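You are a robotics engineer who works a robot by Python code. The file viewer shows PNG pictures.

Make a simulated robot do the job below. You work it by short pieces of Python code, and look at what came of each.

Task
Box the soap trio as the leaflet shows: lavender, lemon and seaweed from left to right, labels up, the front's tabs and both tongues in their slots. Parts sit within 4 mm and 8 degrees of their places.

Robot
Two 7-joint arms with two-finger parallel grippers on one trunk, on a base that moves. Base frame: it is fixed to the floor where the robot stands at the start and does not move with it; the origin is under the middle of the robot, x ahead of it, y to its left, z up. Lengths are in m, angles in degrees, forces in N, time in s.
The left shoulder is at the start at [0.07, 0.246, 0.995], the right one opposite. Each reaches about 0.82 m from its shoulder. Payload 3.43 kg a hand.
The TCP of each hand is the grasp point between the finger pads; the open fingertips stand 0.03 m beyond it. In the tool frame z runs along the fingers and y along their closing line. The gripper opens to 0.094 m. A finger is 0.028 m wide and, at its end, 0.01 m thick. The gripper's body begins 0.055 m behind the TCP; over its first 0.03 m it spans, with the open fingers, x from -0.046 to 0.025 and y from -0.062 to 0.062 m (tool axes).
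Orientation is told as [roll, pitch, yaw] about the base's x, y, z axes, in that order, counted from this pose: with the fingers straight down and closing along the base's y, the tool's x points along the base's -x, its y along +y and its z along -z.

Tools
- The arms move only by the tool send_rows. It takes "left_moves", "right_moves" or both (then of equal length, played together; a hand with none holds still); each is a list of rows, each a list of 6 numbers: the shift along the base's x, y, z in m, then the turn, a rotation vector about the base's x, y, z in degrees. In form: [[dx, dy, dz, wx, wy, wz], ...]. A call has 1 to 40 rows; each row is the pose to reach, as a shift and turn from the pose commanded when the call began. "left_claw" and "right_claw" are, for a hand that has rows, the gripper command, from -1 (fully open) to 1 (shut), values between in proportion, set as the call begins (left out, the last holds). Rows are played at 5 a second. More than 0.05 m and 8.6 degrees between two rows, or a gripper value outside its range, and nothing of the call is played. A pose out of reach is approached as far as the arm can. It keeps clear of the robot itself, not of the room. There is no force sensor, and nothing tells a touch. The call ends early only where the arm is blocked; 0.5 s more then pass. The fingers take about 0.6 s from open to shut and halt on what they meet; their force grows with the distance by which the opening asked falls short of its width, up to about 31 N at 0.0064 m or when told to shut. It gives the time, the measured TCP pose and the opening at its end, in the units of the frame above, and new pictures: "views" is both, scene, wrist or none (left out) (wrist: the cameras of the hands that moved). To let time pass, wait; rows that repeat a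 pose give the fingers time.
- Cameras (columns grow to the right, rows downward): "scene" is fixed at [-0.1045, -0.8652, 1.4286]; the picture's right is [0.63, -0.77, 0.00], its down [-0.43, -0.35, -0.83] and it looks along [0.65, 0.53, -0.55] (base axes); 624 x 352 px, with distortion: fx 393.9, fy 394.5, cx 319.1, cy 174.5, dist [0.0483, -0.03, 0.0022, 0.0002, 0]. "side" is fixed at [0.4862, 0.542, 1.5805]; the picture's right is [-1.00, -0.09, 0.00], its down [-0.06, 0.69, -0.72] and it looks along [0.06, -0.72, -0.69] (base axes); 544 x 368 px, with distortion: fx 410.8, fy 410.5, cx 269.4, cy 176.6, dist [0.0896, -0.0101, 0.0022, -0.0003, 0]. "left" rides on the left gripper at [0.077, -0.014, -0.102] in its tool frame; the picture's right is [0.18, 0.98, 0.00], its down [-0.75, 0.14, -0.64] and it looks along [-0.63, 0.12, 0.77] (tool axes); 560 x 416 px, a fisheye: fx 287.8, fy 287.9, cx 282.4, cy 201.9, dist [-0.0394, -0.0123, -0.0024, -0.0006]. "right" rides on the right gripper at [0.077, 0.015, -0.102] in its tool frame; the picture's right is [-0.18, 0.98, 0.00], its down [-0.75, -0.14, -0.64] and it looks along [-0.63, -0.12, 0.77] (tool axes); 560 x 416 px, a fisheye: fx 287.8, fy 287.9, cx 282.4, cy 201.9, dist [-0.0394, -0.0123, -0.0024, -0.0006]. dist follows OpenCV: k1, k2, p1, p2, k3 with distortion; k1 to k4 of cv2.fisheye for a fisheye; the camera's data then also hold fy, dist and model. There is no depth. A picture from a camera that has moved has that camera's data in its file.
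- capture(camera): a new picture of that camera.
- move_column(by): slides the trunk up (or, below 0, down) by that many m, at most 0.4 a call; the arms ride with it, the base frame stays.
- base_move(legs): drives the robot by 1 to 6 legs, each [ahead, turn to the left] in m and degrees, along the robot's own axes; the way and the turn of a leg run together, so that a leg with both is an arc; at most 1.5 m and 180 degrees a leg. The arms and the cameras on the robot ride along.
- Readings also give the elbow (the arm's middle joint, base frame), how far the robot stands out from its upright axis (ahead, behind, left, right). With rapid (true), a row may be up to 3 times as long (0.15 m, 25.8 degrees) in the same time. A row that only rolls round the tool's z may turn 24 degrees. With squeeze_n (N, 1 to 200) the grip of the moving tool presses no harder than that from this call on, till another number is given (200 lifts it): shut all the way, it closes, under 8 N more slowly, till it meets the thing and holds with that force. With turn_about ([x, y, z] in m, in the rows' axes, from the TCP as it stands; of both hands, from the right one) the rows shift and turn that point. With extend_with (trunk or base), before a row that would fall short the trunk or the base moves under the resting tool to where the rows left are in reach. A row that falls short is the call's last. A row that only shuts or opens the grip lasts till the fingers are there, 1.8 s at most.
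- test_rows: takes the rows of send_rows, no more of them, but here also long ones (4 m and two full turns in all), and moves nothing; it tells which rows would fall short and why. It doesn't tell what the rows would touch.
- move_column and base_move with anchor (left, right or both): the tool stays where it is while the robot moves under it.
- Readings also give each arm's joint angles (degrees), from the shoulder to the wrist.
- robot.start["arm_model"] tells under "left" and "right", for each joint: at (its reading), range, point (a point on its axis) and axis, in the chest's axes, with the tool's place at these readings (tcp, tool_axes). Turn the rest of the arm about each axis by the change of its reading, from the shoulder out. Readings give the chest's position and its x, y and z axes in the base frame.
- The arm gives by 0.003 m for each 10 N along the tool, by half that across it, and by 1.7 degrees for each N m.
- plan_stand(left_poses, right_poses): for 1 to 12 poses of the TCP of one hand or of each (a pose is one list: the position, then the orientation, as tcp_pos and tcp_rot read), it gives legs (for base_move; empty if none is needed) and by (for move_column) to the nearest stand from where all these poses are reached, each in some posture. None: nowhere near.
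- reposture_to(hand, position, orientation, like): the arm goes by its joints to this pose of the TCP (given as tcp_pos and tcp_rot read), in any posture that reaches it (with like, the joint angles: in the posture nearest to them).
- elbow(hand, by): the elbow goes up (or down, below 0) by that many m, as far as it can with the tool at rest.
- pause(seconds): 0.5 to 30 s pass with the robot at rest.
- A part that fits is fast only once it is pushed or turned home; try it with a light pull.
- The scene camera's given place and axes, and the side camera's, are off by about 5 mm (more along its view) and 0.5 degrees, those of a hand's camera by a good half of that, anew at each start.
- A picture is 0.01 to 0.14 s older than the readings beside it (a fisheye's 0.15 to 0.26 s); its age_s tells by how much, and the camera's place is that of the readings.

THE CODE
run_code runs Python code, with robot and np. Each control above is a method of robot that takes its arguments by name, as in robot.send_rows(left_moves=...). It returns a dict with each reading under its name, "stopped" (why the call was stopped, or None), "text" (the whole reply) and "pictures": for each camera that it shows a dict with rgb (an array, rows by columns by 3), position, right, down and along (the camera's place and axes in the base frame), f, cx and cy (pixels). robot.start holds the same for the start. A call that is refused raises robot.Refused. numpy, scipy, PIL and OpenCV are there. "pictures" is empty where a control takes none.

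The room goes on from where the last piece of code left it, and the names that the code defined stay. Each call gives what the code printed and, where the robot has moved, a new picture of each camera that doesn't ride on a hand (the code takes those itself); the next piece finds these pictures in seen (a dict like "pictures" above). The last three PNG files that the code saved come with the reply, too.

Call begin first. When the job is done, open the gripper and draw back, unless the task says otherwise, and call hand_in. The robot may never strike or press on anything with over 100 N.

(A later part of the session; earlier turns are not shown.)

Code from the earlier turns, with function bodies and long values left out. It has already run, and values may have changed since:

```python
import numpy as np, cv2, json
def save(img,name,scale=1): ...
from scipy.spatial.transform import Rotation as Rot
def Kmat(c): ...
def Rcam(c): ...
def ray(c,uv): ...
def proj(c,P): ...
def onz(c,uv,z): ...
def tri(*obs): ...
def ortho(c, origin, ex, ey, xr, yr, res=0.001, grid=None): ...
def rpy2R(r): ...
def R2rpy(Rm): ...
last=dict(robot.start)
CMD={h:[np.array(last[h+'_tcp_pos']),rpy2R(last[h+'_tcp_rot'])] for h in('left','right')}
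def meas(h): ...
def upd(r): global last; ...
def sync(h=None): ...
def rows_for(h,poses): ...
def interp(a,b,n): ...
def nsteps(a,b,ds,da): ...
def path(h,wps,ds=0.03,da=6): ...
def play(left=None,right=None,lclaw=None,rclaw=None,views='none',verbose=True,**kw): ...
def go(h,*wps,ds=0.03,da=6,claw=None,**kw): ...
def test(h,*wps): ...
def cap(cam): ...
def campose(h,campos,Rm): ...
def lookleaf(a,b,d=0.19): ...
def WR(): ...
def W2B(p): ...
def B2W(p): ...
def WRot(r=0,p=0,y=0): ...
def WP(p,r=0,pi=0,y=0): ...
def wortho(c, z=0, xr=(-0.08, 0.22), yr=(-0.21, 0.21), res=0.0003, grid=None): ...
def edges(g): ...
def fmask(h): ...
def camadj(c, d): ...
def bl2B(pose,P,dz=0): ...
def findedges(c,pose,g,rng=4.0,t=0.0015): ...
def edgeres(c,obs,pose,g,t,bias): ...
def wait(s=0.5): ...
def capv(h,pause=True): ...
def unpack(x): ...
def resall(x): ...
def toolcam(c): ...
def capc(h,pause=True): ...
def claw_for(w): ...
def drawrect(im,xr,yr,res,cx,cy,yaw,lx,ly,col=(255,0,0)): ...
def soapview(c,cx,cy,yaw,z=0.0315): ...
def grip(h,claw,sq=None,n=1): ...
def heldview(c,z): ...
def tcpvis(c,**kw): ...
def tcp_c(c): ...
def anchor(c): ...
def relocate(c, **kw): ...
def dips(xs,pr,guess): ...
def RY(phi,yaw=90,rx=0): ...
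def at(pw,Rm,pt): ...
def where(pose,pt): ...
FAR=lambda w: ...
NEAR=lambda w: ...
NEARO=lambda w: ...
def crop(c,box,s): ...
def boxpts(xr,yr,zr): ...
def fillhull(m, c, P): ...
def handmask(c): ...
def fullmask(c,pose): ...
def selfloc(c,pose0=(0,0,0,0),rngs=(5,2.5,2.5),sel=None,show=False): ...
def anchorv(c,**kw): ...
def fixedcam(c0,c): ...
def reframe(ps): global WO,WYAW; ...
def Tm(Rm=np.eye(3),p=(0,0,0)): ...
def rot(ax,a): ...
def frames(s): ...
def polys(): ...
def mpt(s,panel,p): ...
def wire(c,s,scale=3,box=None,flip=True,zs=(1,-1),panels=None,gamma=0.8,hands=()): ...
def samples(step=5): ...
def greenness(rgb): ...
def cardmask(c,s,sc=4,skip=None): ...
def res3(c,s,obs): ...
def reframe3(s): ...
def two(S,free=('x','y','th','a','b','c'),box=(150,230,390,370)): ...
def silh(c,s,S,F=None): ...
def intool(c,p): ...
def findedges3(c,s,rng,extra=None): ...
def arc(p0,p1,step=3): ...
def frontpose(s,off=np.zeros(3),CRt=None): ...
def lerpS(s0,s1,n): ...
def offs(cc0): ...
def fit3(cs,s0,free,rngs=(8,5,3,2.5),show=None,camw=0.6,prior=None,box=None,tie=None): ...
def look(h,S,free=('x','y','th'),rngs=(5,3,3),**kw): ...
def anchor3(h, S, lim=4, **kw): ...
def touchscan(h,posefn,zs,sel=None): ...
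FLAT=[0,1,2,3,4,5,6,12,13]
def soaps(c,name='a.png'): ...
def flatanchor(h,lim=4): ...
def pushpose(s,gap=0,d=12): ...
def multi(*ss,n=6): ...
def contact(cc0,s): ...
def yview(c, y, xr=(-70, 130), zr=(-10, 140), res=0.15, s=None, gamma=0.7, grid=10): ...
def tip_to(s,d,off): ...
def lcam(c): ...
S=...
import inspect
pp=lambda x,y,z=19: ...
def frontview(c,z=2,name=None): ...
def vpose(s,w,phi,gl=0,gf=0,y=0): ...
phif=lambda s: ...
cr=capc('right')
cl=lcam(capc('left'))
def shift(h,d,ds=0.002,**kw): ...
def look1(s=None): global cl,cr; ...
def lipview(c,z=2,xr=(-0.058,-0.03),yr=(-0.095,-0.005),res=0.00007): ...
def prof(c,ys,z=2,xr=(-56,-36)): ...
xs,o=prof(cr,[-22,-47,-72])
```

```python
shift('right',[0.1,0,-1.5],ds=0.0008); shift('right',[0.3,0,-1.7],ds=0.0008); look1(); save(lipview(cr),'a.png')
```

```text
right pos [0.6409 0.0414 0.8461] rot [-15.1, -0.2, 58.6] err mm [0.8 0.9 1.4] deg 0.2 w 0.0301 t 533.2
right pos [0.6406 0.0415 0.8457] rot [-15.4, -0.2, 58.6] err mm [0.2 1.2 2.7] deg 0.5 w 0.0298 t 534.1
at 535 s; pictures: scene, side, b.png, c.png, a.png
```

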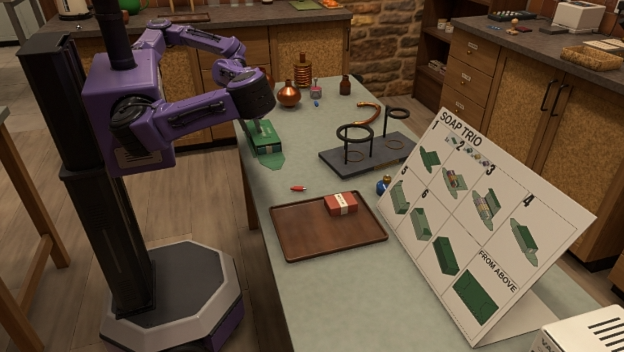

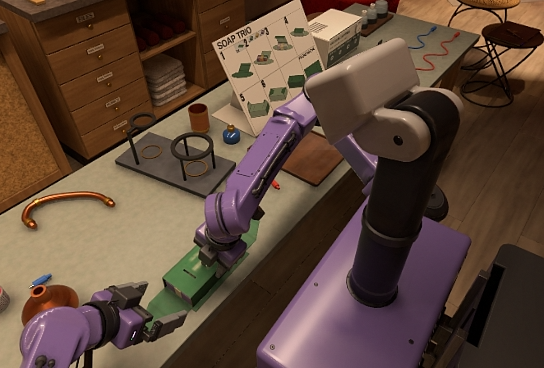

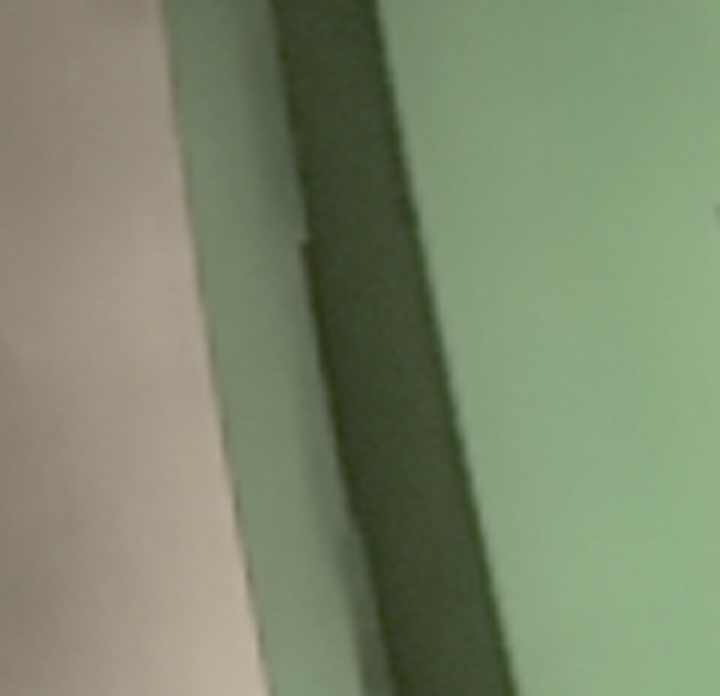

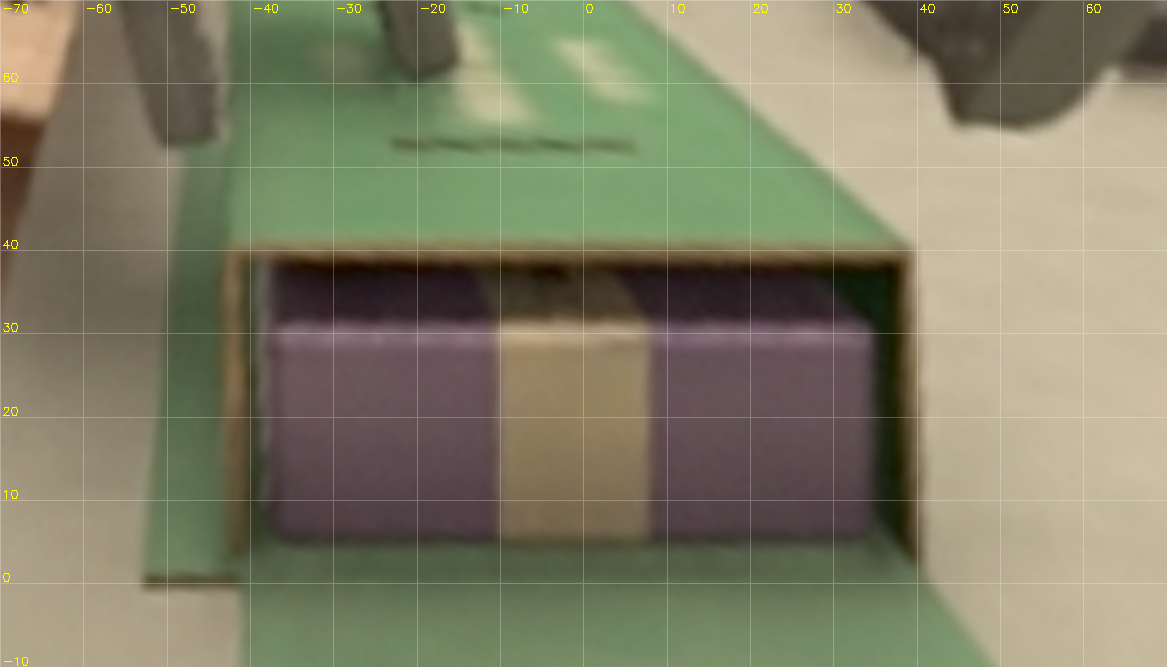

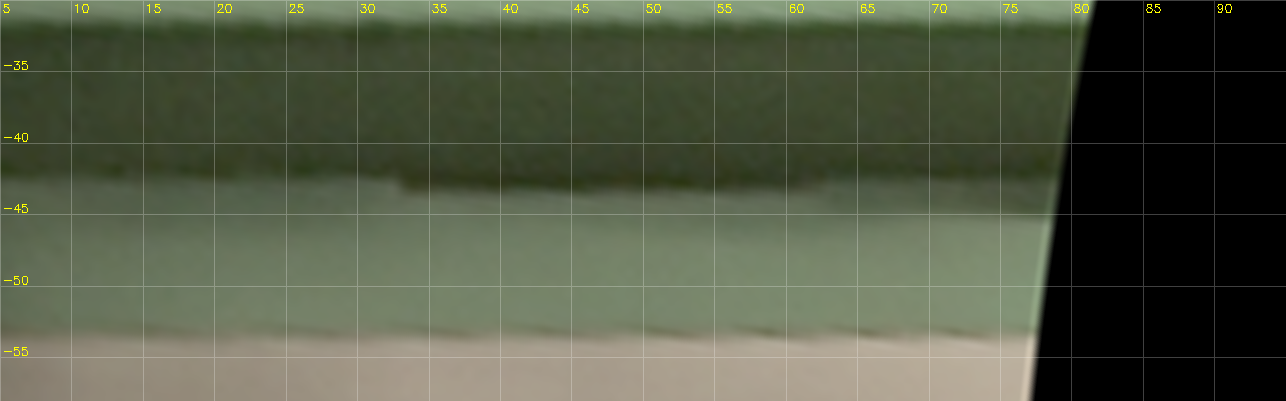

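```python
shift('right',[0,0,-1.5],ds=0.0008); cl=lcam(capc('left')); i1=yview(cl,86.74,(-70,70),(-10,60),0.12)
Pclosed=(CMD['right'][0].copy(),CMD['right'][1])
shift('right',[0,0,8],ds=0.0015); cl=lcam(capc('left')); i2=yview(cl,86.74,(-70,70),(-10,60),0.12)
save(np.vstack([i1,i2]),'a.png')
```

```text
right pos [0.6406 0.0415 0.8456] rot [-15.6, -0.3, 58.6] err mm [0.2 1.2 4.1] deg 0.7 w 0.0302 t 535.8
right pos [0.6407 0.0436 0.8505] rot [-15.0, -0.2, 58.6] err mm [0.3 3.3 1. ] deg 0.2 w 0.0298 t 537.9
at 538 s; pictures: scene, side, a.png
```

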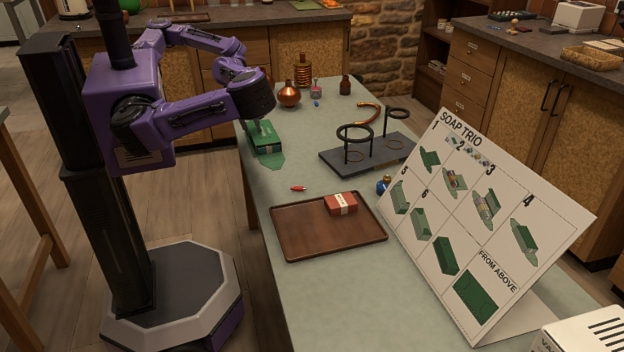

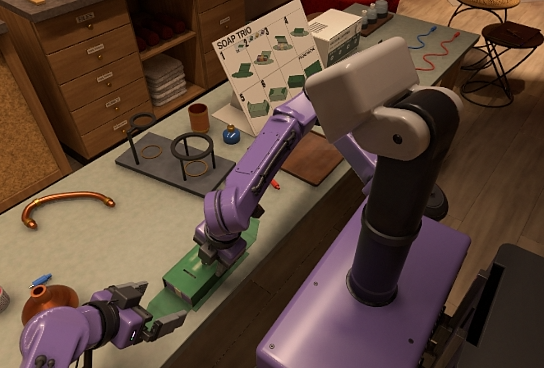

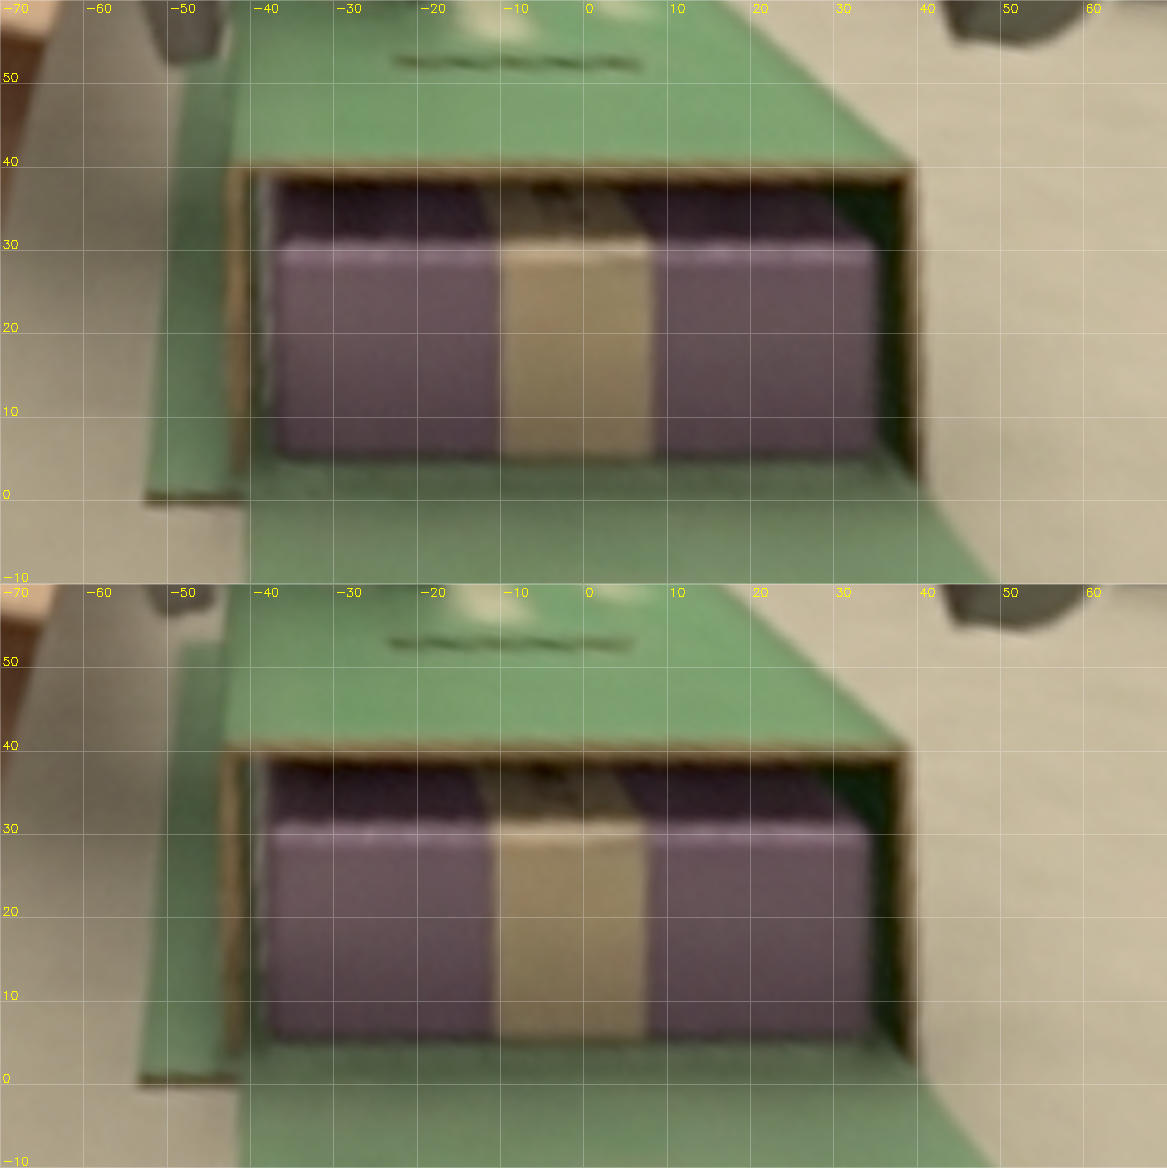

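```python
shift('right',[-5,0,2],ds=0.0015); cl=lcam(capc('left')); i1=yview(cl,86.74,(-70,70),(-10,60),0.12)
shift('right',[-5,0,40],ds=0.015); wait(1.0); cl=lcam(capc('left')); i2=yview(cl,86.74,(-70,70),(-10,60),0.12)
save(np.vstack([i1,i2]),'a.png')
cr=capc('right'); S.update(a=91,b=89,c=90); save(wire(cr,S,2),'b.png')
```

```text
right pos [0.6358 0.044  0.8526] rot [-15.1, -0.2, 58.6] err mm [-0.3  1.   1.1] deg 0.2 w 0.0298 t 539.5
right pos [0.6331 0.0473 0.8915] rot [-15.1, -0.2, 58.6] err mm [1.2 1.7 0. ] deg 0.2 w 0.0298 t 541.2
at 543 s; pictures: scene, side, a.png, b.png
```

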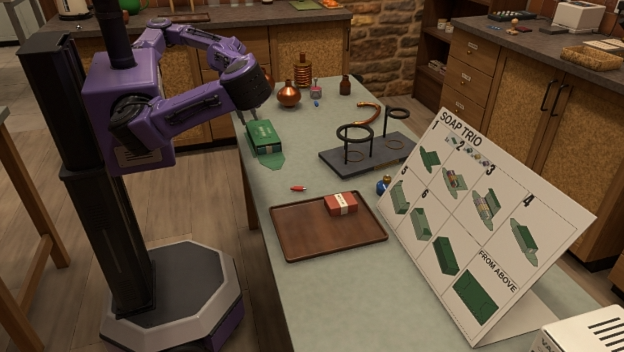

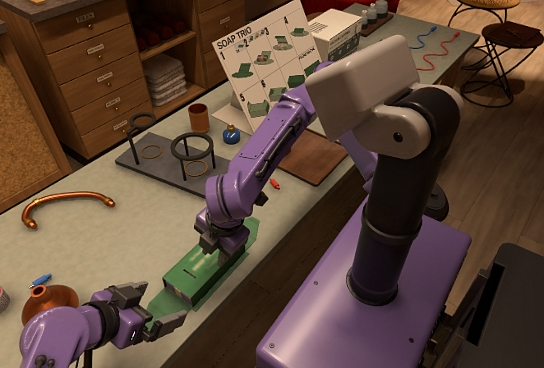

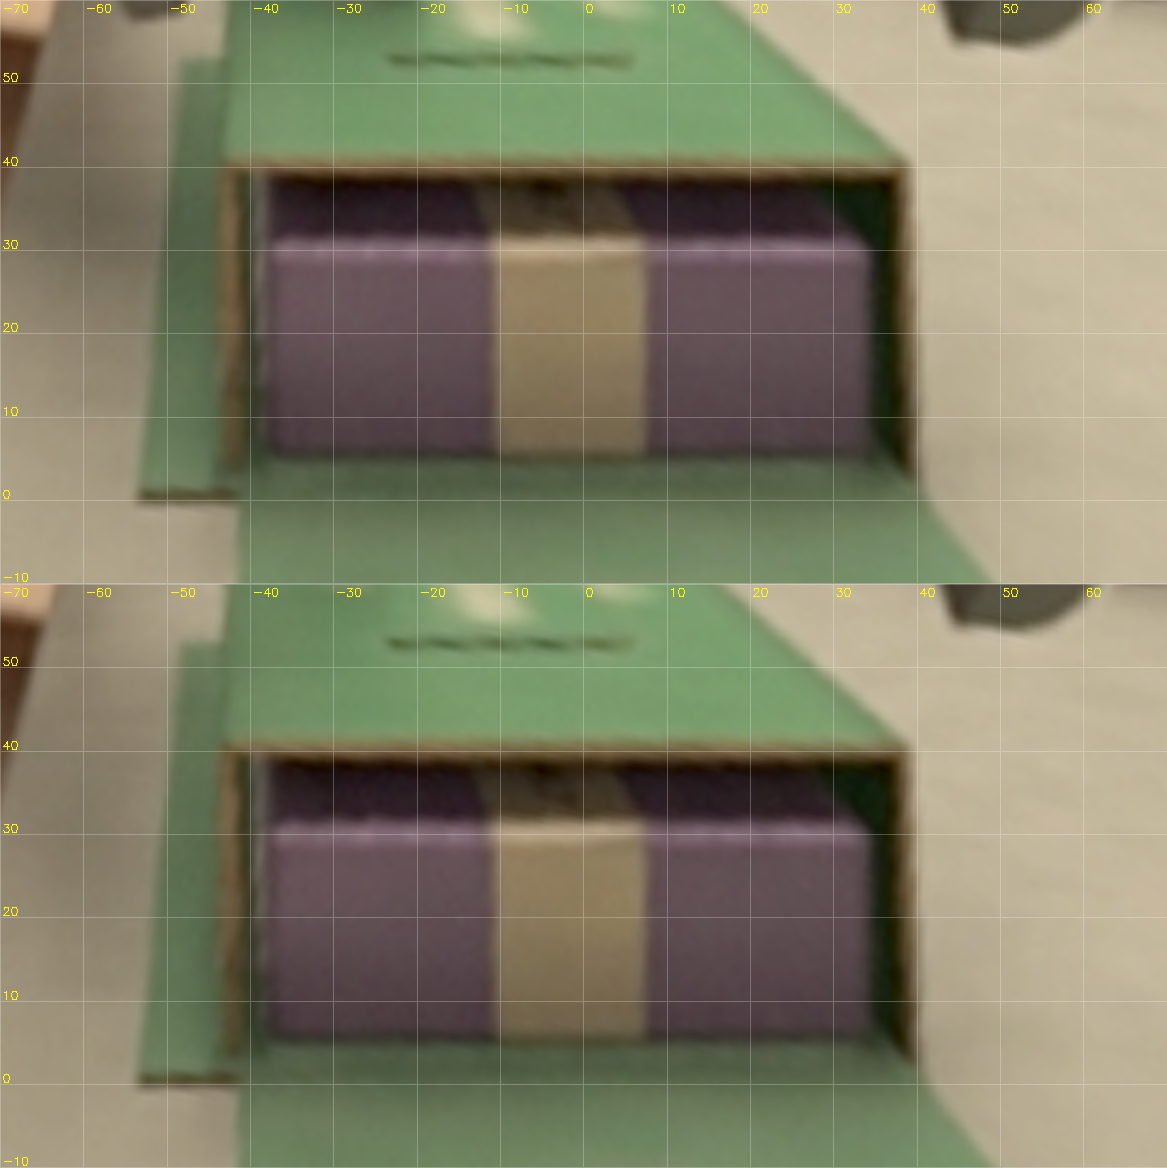

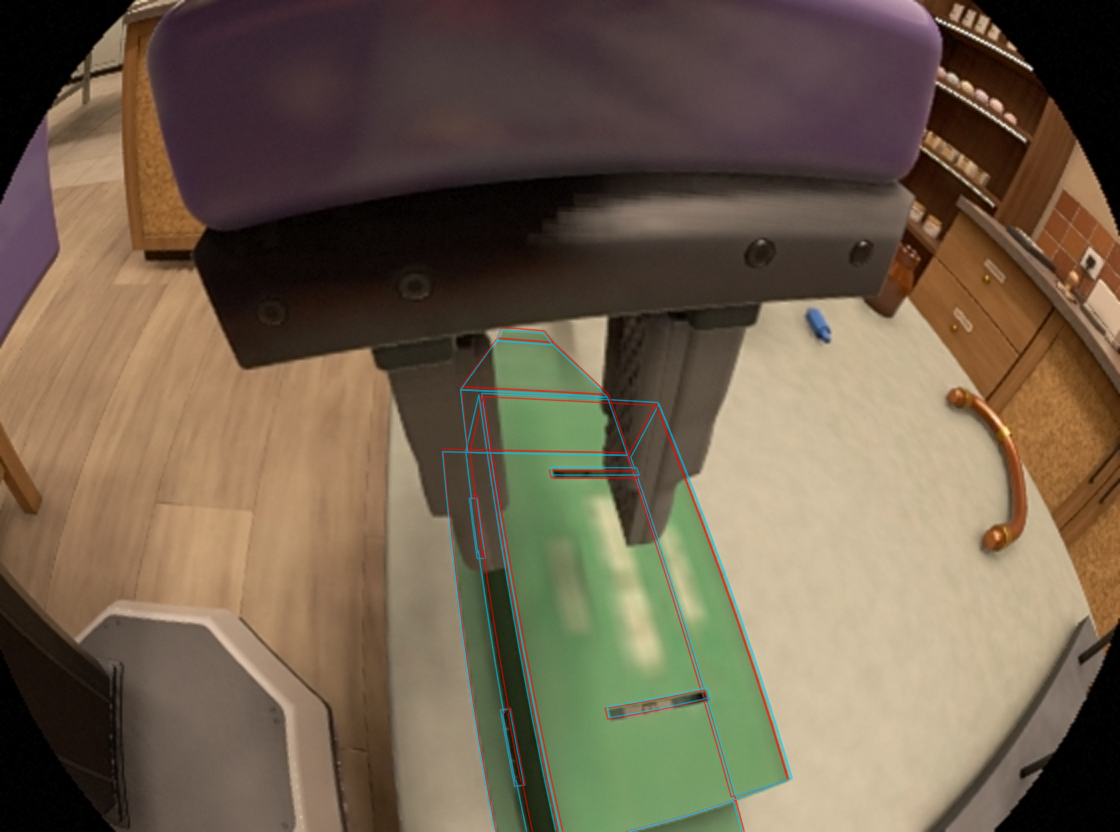

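```python
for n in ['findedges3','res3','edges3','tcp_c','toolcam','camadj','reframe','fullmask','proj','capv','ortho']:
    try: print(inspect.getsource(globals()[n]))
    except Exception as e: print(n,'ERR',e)
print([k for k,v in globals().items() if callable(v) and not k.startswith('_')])
R90=RY(0)
go('right',at([0,-128,70],R90,[0,0,31]),claw=-1)
go('right',at([0,-128,15],R90,[0,0,31]),ds=0.015)
cr=capc('right'); save(wire(cr,S,2),'b.png')
```

```text
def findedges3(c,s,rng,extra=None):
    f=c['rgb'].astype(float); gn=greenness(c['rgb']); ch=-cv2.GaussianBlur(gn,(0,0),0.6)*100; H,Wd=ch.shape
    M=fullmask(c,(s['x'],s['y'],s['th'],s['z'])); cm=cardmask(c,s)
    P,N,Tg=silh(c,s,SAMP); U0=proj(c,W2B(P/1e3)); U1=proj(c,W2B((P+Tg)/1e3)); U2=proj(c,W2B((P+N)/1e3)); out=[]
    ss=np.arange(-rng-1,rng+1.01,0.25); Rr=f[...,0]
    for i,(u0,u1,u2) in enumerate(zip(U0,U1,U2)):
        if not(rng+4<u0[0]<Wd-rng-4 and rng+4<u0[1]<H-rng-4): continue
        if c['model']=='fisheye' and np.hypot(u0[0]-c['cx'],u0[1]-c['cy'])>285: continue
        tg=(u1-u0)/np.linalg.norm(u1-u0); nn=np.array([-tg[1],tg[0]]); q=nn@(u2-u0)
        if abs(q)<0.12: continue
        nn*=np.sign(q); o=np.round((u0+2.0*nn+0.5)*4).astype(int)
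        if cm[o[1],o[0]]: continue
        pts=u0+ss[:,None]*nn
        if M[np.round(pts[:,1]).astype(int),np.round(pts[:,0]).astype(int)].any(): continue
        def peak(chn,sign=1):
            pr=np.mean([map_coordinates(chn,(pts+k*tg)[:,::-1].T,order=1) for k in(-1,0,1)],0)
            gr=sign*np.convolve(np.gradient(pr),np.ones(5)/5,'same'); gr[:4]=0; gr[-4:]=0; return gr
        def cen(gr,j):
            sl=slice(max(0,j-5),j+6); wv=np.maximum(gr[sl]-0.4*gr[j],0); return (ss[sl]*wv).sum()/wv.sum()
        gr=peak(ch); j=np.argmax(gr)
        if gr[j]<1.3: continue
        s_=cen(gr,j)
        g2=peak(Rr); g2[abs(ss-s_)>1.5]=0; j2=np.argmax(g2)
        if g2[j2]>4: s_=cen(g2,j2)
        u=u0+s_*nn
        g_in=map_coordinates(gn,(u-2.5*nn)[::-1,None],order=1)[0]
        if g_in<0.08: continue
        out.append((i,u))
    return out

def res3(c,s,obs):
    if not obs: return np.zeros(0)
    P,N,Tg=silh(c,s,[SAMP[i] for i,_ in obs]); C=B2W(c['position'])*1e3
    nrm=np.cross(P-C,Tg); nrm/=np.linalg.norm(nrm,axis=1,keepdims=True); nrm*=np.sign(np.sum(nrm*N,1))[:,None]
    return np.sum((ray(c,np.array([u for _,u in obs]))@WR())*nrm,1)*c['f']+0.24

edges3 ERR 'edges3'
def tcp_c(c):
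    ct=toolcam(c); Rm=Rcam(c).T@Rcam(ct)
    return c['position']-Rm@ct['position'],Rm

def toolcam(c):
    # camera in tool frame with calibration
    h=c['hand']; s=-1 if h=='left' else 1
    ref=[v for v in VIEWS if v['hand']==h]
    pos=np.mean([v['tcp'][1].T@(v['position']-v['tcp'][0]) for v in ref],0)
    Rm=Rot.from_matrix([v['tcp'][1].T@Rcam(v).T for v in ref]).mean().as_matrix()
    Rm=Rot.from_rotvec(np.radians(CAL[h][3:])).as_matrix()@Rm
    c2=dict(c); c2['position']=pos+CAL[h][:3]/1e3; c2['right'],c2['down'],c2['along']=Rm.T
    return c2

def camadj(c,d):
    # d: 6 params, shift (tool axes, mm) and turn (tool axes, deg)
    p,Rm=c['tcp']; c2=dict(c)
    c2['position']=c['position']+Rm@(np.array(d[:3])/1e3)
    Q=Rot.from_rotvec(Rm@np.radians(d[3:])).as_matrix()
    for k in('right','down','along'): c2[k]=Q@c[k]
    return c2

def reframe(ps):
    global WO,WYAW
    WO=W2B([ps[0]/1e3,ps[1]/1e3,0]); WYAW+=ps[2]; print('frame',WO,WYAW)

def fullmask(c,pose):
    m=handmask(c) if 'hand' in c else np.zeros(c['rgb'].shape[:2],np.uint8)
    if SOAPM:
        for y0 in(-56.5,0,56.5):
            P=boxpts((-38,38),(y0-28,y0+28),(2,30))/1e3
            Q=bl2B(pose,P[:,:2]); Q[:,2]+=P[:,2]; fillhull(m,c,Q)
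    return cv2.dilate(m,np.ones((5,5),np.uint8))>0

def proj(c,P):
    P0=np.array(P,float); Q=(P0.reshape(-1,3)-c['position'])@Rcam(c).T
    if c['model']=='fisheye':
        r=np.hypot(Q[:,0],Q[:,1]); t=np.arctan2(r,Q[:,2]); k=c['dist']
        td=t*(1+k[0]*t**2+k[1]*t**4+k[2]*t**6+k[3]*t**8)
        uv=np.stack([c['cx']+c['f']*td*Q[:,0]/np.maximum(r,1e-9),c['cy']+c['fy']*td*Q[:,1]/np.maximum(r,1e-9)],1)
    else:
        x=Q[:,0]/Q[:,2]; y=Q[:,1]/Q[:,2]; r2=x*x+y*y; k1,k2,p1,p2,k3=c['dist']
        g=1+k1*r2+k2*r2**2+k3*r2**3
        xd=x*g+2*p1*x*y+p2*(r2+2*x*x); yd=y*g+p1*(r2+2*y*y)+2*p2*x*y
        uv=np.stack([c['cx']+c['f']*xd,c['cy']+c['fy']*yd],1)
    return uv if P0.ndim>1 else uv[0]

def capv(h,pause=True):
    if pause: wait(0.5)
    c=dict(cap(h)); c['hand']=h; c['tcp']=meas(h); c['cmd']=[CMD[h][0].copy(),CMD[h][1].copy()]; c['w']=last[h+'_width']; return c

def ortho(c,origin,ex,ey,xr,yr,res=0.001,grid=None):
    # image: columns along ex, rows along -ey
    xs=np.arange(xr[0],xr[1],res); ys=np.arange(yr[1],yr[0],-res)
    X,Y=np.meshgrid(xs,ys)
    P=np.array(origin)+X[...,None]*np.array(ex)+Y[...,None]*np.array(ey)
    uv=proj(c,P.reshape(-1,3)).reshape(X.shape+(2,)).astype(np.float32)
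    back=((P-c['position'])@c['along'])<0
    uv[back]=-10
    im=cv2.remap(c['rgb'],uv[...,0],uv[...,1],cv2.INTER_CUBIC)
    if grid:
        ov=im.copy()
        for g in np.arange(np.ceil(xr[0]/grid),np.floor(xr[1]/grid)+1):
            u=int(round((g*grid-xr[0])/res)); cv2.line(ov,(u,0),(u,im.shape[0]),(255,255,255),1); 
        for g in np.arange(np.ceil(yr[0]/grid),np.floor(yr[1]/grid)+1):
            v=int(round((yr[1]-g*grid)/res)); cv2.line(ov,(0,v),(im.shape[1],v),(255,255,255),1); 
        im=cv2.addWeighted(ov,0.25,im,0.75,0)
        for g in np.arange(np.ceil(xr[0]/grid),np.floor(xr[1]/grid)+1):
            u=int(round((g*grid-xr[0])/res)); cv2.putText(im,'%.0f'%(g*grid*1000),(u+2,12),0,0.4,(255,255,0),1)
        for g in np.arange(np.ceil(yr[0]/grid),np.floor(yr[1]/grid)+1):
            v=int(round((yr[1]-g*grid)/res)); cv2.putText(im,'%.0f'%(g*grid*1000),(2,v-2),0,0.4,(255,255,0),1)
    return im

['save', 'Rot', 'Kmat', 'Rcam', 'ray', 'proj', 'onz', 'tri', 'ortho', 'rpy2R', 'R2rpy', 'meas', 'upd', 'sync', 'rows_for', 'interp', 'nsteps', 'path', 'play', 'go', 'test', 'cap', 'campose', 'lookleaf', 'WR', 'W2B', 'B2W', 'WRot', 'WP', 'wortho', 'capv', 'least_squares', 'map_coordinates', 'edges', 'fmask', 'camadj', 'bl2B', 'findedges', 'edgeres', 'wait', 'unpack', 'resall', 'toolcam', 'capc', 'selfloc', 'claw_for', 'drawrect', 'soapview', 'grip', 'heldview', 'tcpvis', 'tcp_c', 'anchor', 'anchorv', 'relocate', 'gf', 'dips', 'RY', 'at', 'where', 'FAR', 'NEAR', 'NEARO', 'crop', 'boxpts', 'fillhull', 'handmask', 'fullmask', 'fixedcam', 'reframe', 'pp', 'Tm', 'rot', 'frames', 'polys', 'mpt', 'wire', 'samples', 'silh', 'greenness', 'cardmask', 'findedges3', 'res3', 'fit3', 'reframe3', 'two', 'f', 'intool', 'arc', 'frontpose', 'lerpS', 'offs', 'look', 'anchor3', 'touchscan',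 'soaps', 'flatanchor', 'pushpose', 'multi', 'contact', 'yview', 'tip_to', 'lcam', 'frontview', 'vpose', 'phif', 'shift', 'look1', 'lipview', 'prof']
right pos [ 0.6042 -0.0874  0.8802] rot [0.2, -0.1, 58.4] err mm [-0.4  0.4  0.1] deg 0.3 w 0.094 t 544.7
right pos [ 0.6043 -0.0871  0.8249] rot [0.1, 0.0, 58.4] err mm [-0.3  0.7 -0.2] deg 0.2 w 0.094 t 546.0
at 546 s; pictures: scene, side, b.png
```

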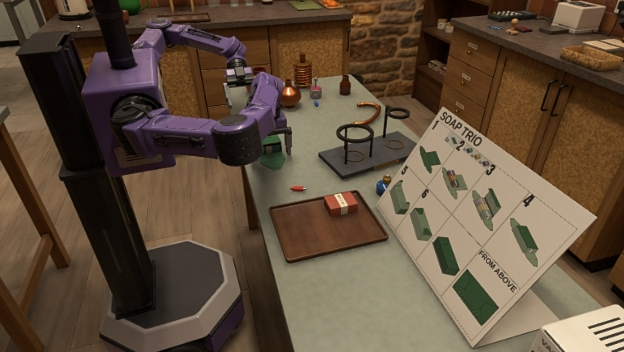

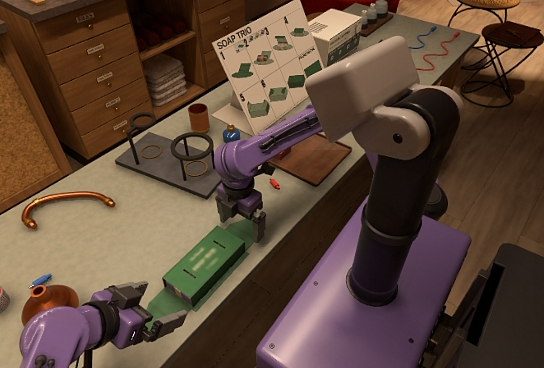

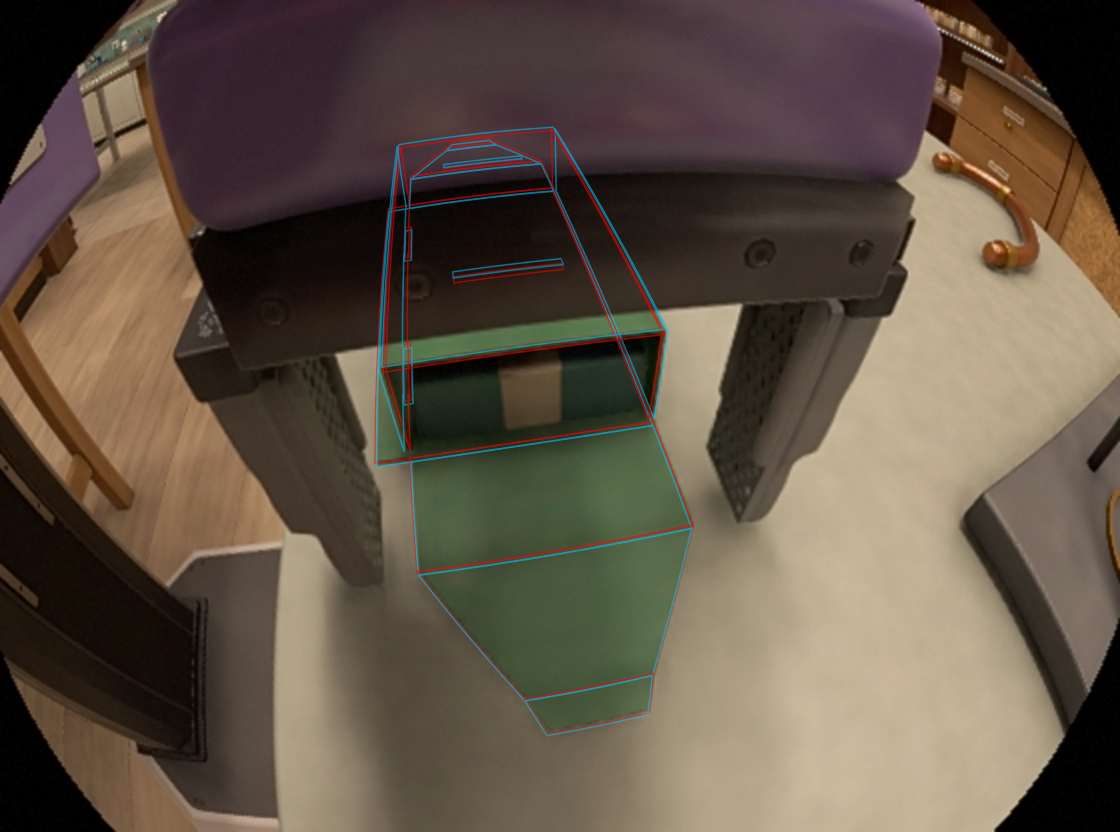

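```python
SOAPM=False
def fit4(c,s0,free,rngs=(5,3,2.5),prior=None,show=None,box=None,verbose=True):
    s=dict(s0); x=np.array([s[k] for k in free],float); x0=x.copy()
    wt=np.array([(prior or {}).get(k,{'z':0.1,'x':0.05,'y':0.05,'th':0.1}.get(k,0.02)) for k in free])
    un=lambda x: dict(s0,**dict(zip(free,map(float,x))))
    for rng in rngs:
        ob=findedges3(c,un(x),rng); fs=max(0.4,rng/6 if rng>3 else 0)
        for it in range(12):
            e=res3(c,un(x),ob); J=np.array([(res3(c,un(x+d),ob)-res3(c,un(x-d),ob))/0.2 for d in np.eye(len(x))*0.1]).T
            bad=(abs(J).max(1)>8); w=1/(1+(e/fs)**2)*0.36*(~bad)
            A=J.T@(J*w[:,None])+np.diag(wt**2); g=J.T@(w*e)+wt**2*(x-x0)
            d=-np.linalg.solve(A,g); x=x+d/max(1,abs(d).max()/2)
            if abs(d).max()<0.02: break
    s=un(x); e=res3(c,s,ob); sd=np.sqrt(np.diag(np.linalg.inv(A)))*0.25
    if verbose: print({k:(round(s[k],1),round(float(sd[i]),1)) for i,k in enumerate(free)},'n',len(ob),'med %.2f'%np.median(abs(e)))
    if show:
        im=wire(c,s,flip=False)
        for (_,u),ee in zip(ob,e): cv2.circle(im,tuple(np.round(u*3+1).astype(int)),2,(255,0,255) if abs(ee)>0.6 else (255,255,0),-1)
        im=im[::-1,::-1]
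        if box: im=im[box[1]*3:box[3]*3,box[0]*3:box[2]*3]
        save(np.ascontiguousarray(im),show)
    s['_n']=len(ob); s['_e']=float(np.median(abs(e)))
    return s
def clean(s): return {k:v for k,v in s.items() if k[0]!='_'}
def rel(c,s): # tcp in W, with z corrected by the fitted table height
    return B2W(tcp_c(c)[0])*1e3-np.array([s['x'],s['y'],s['z']])
s=fit4(cr,S,['x','y','z','th','a'],show='a.png',box=(120,130,440,400)); print(rel(cr,s),B2W(CMD['right'][0])*1e3)
print(tcpvis(cr,sel=FLAT))
```

```text
{'x': (0.5, 0.2), 'y': (0.1, 0.1), 'z': (0.1, 0.2), 'th': (0.1, 0.1), 'a': (90.4, 0.3)} n 58 med 0.16
[   0.2644 -127.502    46.9396] [   0. -128.   46.]
(array([   0.0157, -127.298 ,   47.3163]), np.float64(-0.01558873042245921), 41, np.float64(0.07))
at 546 s; pictures: a.png
```

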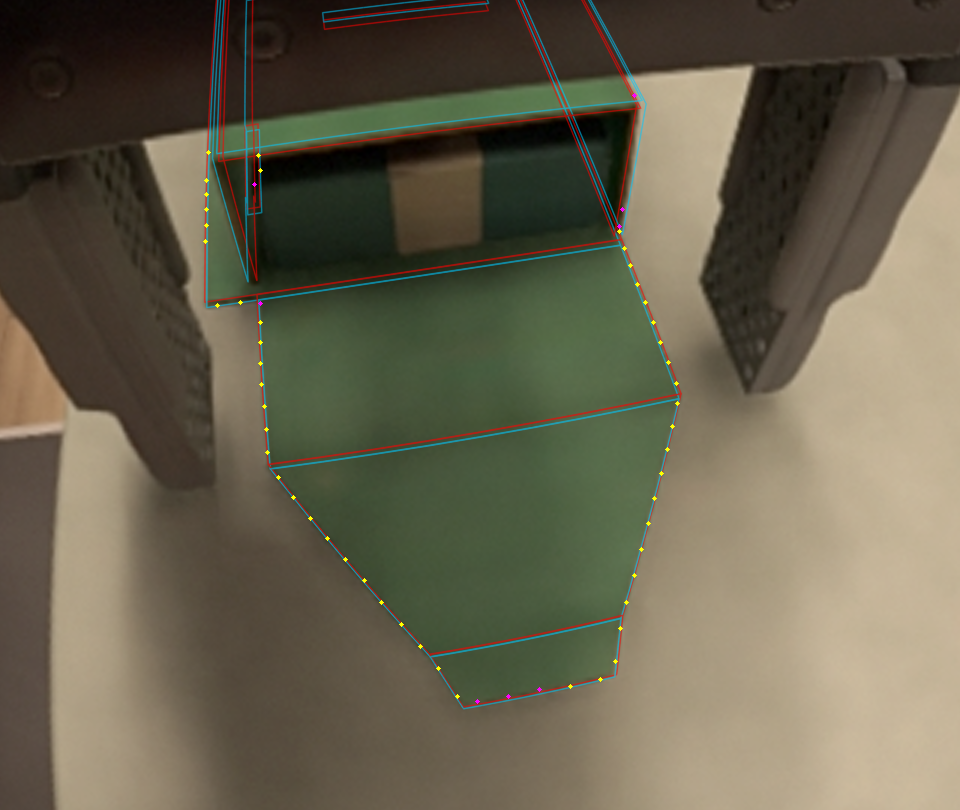

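```python
S.update(x=0,y=0,z=0,th=0,a=91,b=89,c=90)
def anch(h,extra=(),lim=4,show=None,box=None,apply=True):
    global S
    c=capc(h); s=fit4(c,S,['x','y','z','th']+list(extra),show=show,box=box)
    d=rel(c,s)-B2W(CMD[h][0])*1e3; print('anchor shift',d.round(2),'read-cmd',((meas(h)[0]-CMD[h][0])@WR()*1e3).round(1))
    if apply:
        if s['_e']>0.35 or s['_n']<15 or np.linalg.norm(d)>lim: raise Exception('bad anchor')
        CMD[h][0]=CMD[h][0]+WR()@d/1e3
        for k in extra: S[k]=s[k]
    return c,s
cr,s=anch('right')
TIP=[0,0,31]
go('right',at([0,-128,3],R90,TIP),ds=0.005,claw=claw_for(0.089))
cr,s=anch('right')
go('right',at([0,-128,-0.8],R90,TIP),ds=0.0015)
cr,s=anch('right',apply=False)
grip('right',1,7); wait(1.0); print(last['right_width'])
cr,s=anch('right',apply=False,show='a.png',box=(120,130,440,400))
```

```text
{'x': (0.5, 0.2), 'y': (0.1, 0.1), 'z': (0.0, 0.2), 'th': (0.0, 0.1)} n 56 med 0.17
anchor shift [0.28 0.47 1.03] read-cmd [-0.5  0.4  0.2]
right pos [ 0.6043 -0.0878  0.813 ] rot [0.2, 0.0, 58.4] err mm [-0.3  0.  -0.1] deg 0.2 w 0.0889 t 547.9
{'x': (0.1, 0.2), 'y': (-0.6, 0.1), 'z': (-0.2, 0.2), 'th': (0.1, 0.1)} n 46 med 0.20
anchor shift [-0.24  0.59  0.05] read-cmd [-0.3 -0.1 -0. ]
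right pos [ 0.6027 -0.0879  0.8087] rot [0.0, -0.1, 58.3] err mm [-1.9 -0.1 -0.6] deg 0.3 w 0.0888 t 549.2
{'x': (0.1, 0.2), 'y': (0.1, 0.1), 'z': (-0.3, 0.3), 'th': (0.2, 0.1)} n 41 med 0.20
anchor shift [0.46 0.53 0.49] read-cmd [-2.  -1.  -0.6]
right pos [ 0.6025 -0.0877  0.8087] rot [0.0, -0.1, 58.4] err mm [-2.1  0.1 -0.6] deg 0.2 w 0.0813 t 550.4
0.0813
{'x': (-2.2, 0.3), 'y': (0.1, 0.1), 'z': (2.3, 0.5), 'th': (0.8, 0.1)} n 32 med 0.32
anchor shift [ 2.8   0.63 -2.11] read-cmd [-1.9 -1.  -0.6]
at 552 s; pictures: scene, side, a.png
```

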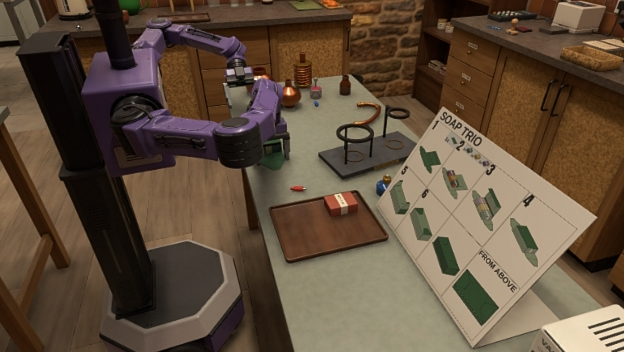

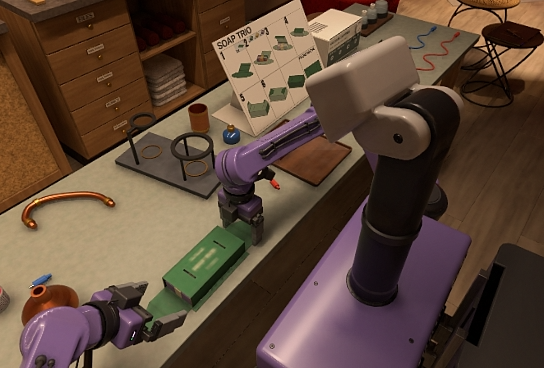

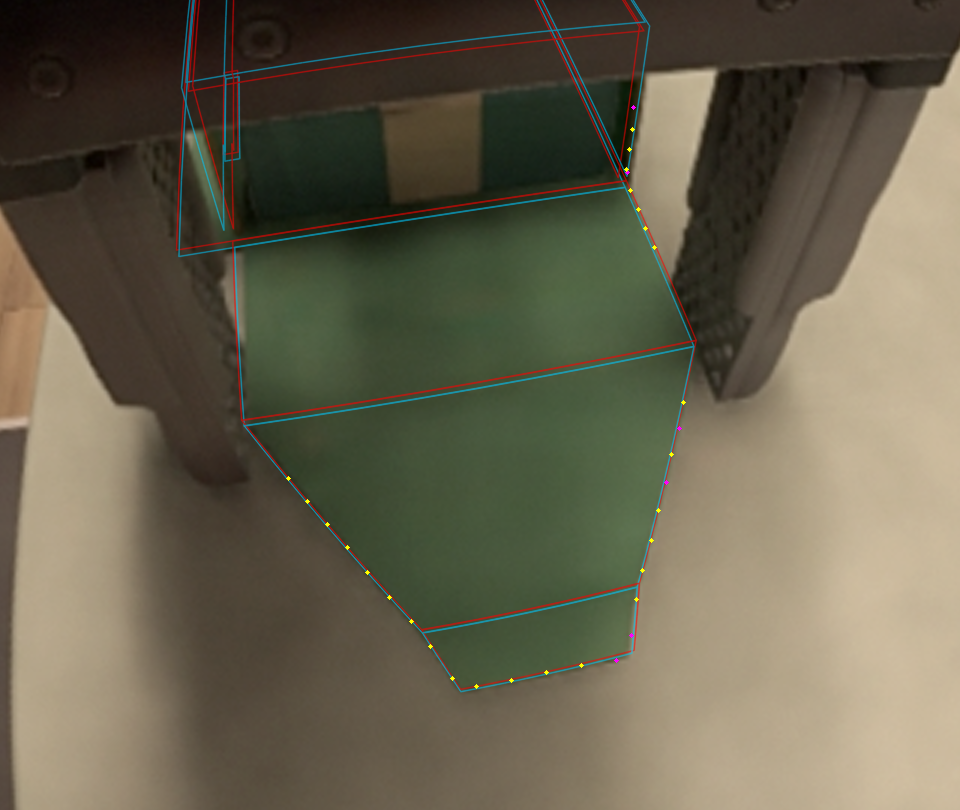

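```python
def rotx_about(pose,pW,ang):
    Q=Rot.from_rotvec(WR()[:,0]*np.radians(ang)).as_matrix(); c=W2B(np.array(pW)/1e3)
    return (c+Q@(pose[0]-c),Q@pose[1])
# fold direction: right side (y<0): rotation about +x by negative angle lifts -y; left: positive
SG={'L':1,'R':-1}
P0=at([0,-128,0],R90,TIP)
go('right',*[rotx_about(P0,[0,-88.88,1],-b) for b in (0,2,4,7,10,14,18,22,26,30)],ds=0.003,da=3)
print(last['right_width'])
S.update(R1=30)
cr,s=anch('right',extra=['R1','R2'],apply=False,show='a.png',box=(120,130,440,400))
```

```text
right pos [ 0.6133 -0.0712  0.8257] rot [-0.2, 29.9, 58.2] err mm [-1.9 -0.6  0. ] deg 0.3 w 0.056 t 555.5
0.056
{'x': (0.3, 0.7), 'y': (-0.2, 0.7), 'z': (-1.3, 2.3), 'th': (0.3, 0.3), 'R1': (4.3, 3.7), 'R2': (-2.1, 3.7)} n 22 med 0.10
anchor shift [ 1.03 -0.34  0.44] read-cmd [-1.  -1.2 -0.2]
at 557 s; pictures: scene, side, a.png
```

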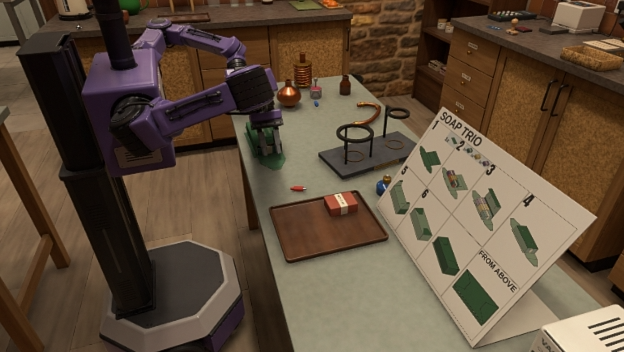

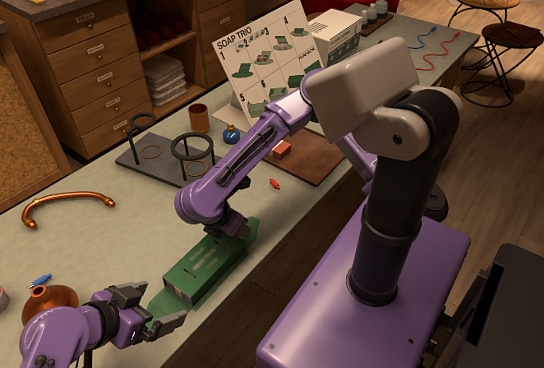

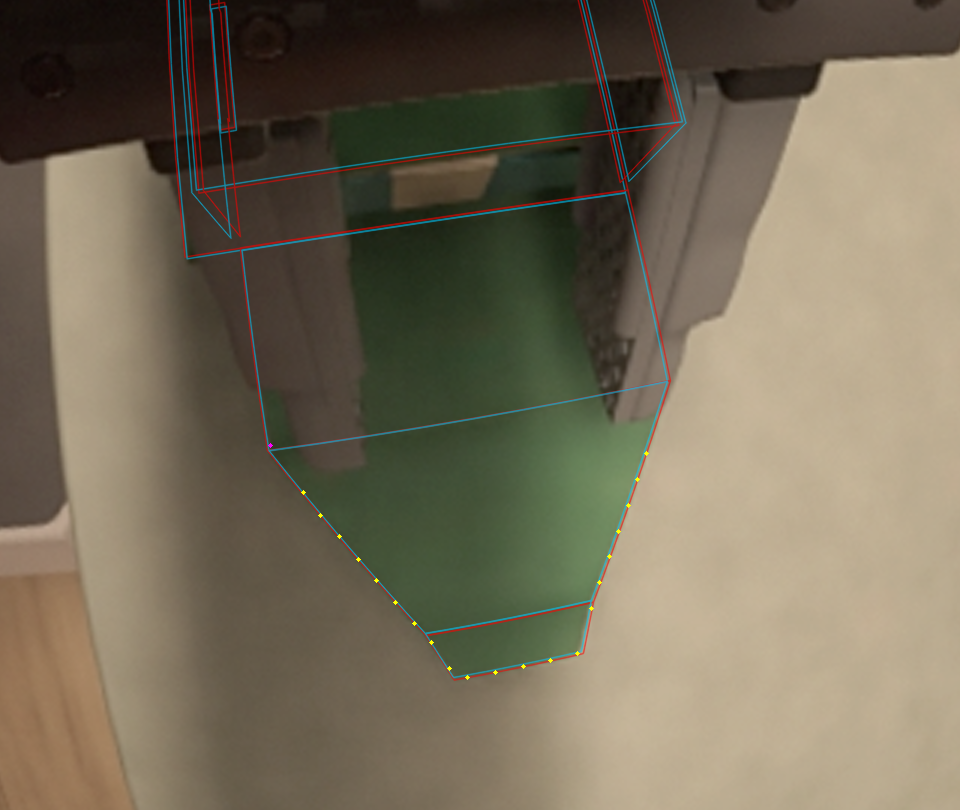

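```python
print(last['right_width'])
grip('right',claw_for(0.090),25)
go('right',at([0,-128,12],R90,TIP),ds=0.01)
S.update(R1=3)
cr,s=anch('right',extra=['R1'],show='a.png',box=(120,130,440,400))
```

```text
0.0442
right pos [ 0.6138 -0.0708  0.8254] rot [-0.1, 30.0, 58.1] err mm [-1.4 -0.2 -0.3] deg 0.4 w 0.0897 t 560.0
right pos [ 0.6049 -0.0887  0.8205] rot [0.1, -0.1, 58.5] err mm [ 0.3 -0.9 -1.6] deg 0.1 w 0.0897 t 561.6
{'x': (0.9, 0.2), 'y': (-0.7, 0.1), 'z': (0.9, 0.3), 'th': (0.2, 0.1), 'R1': (0.3, 0.6)} n 52 med 0.23
anchor shift [ 0.36  0.6  -0.56] read-cmd [ 0.4 -0.7 -1.6]
at 562 s; pictures: scene, side, a.png
```

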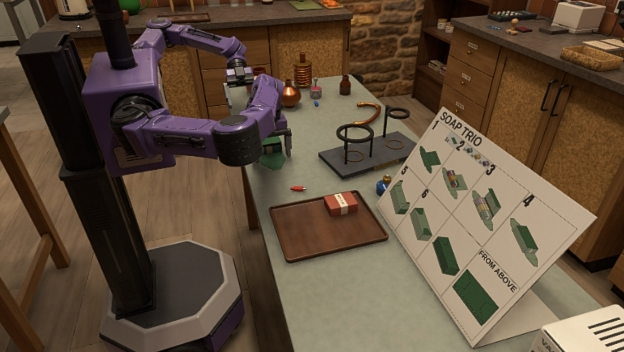

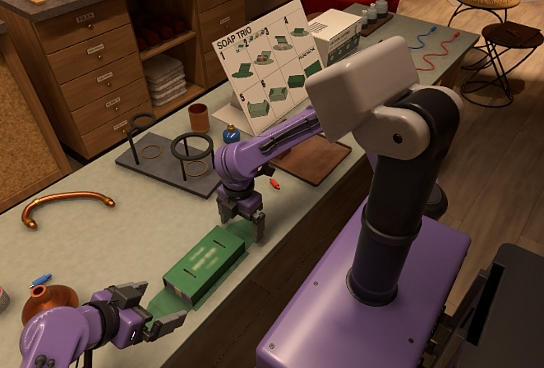

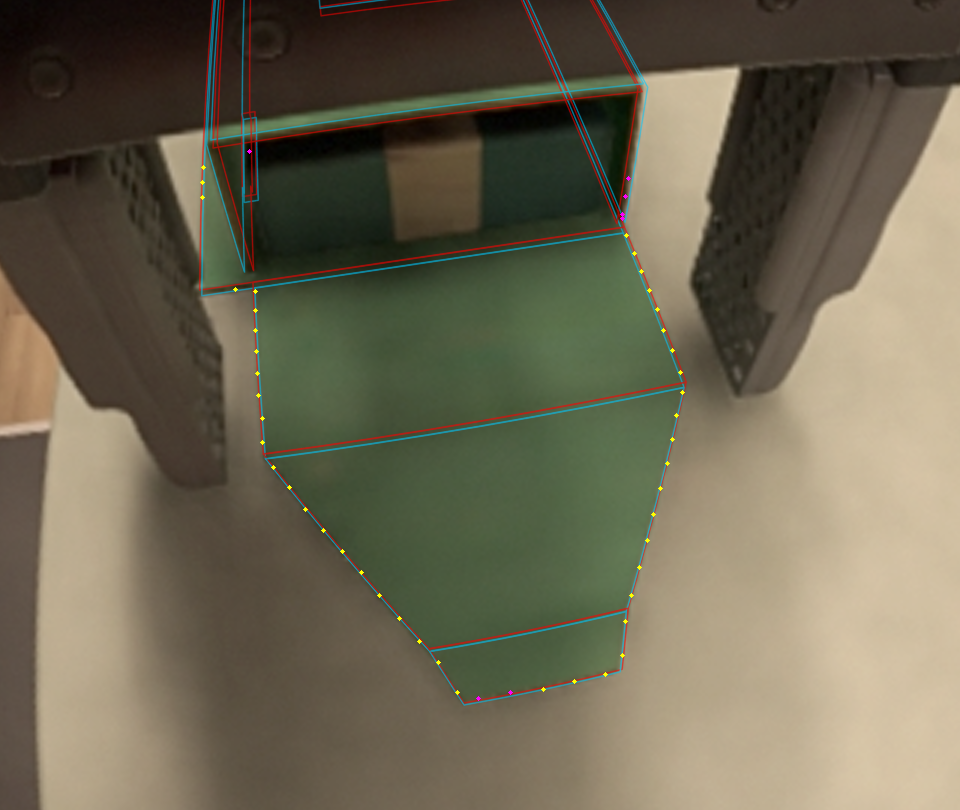

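```python
S.update(R1=0.5)
go('right',at([0,-118.3,3],R90,TIP),ds=0.005,claw=claw_for(0.088))
cr,s=anch('right')
go('right',at([0,-118.3,-1.2],R90,TIP),ds=0.0015)
grip('right',1,14); print(last['right_width'])
def rock(sd,psi,z=-0.6,yo=132.3):
    sg=SG[sd]; Rm=RY(0,yaw=-90*sg,rx=-sg*psi)
    return at([0,sg*(yo-2.0*psi/30),z],Rm,[14,0,31])
go('right',*[rock('R',p) for p in (3,6,10,15,20,25,30)],ds=0.012,da=5)
print(last['right_width'])
S.update(R1=7)
cr,s=anch('right',extra=['R1'],apply=False,show='a.png',box=(120,130,440,400))
```

```text
right pos [ 0.6096 -0.0806  0.8117] rot [0.0, 0.0, 58.2] err mm [-0.1 -1.  -1.4] deg 0.3 w 0.0875 t 563.0
{'x': (0.8, 0.3), 'y': (-1.5, 0.1), 'z': (0.5, 0.4), 'th': (0.0, 0.1)} n 36 med 0.20
anchor shift [0.42 0.67 0.14] read-cmd [ 0.5 -0.9 -1.4]
right pos [ 0.6086 -0.0791  0.8096] rot [0.0, 0.0, 58.5] err mm [-1.1  0.5  0.7] deg 0.0 w 0.0875 t 564.5
right pos [ 0.6084 -0.0792  0.8096] rot [0.0, 0.0, 58.5] err mm [-1.3  0.4  0.7] deg 0.0 w 0.081 t 565.2
0.081
right pos [ 0.5995 -0.0922  0.8133] rot [0.0, -30.0, 58.6] err mm [-2.2  0.5  0.9] deg 0.1 w 0.081 t 567.2
0.081
{'x': (-1.5, 0.2), 'y': (-4.4, 0.3), 'z': (0.5, 0.1), 'th': (0.4, 0.1), 'R1': (7.0, 0.2)} n 46 med 0.35
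anchor shift [ 2.19  2.39 -1.55] read-cmd [-2.1 -0.7  0.9]
at 568 s; pictures: scene, side, a.png
```

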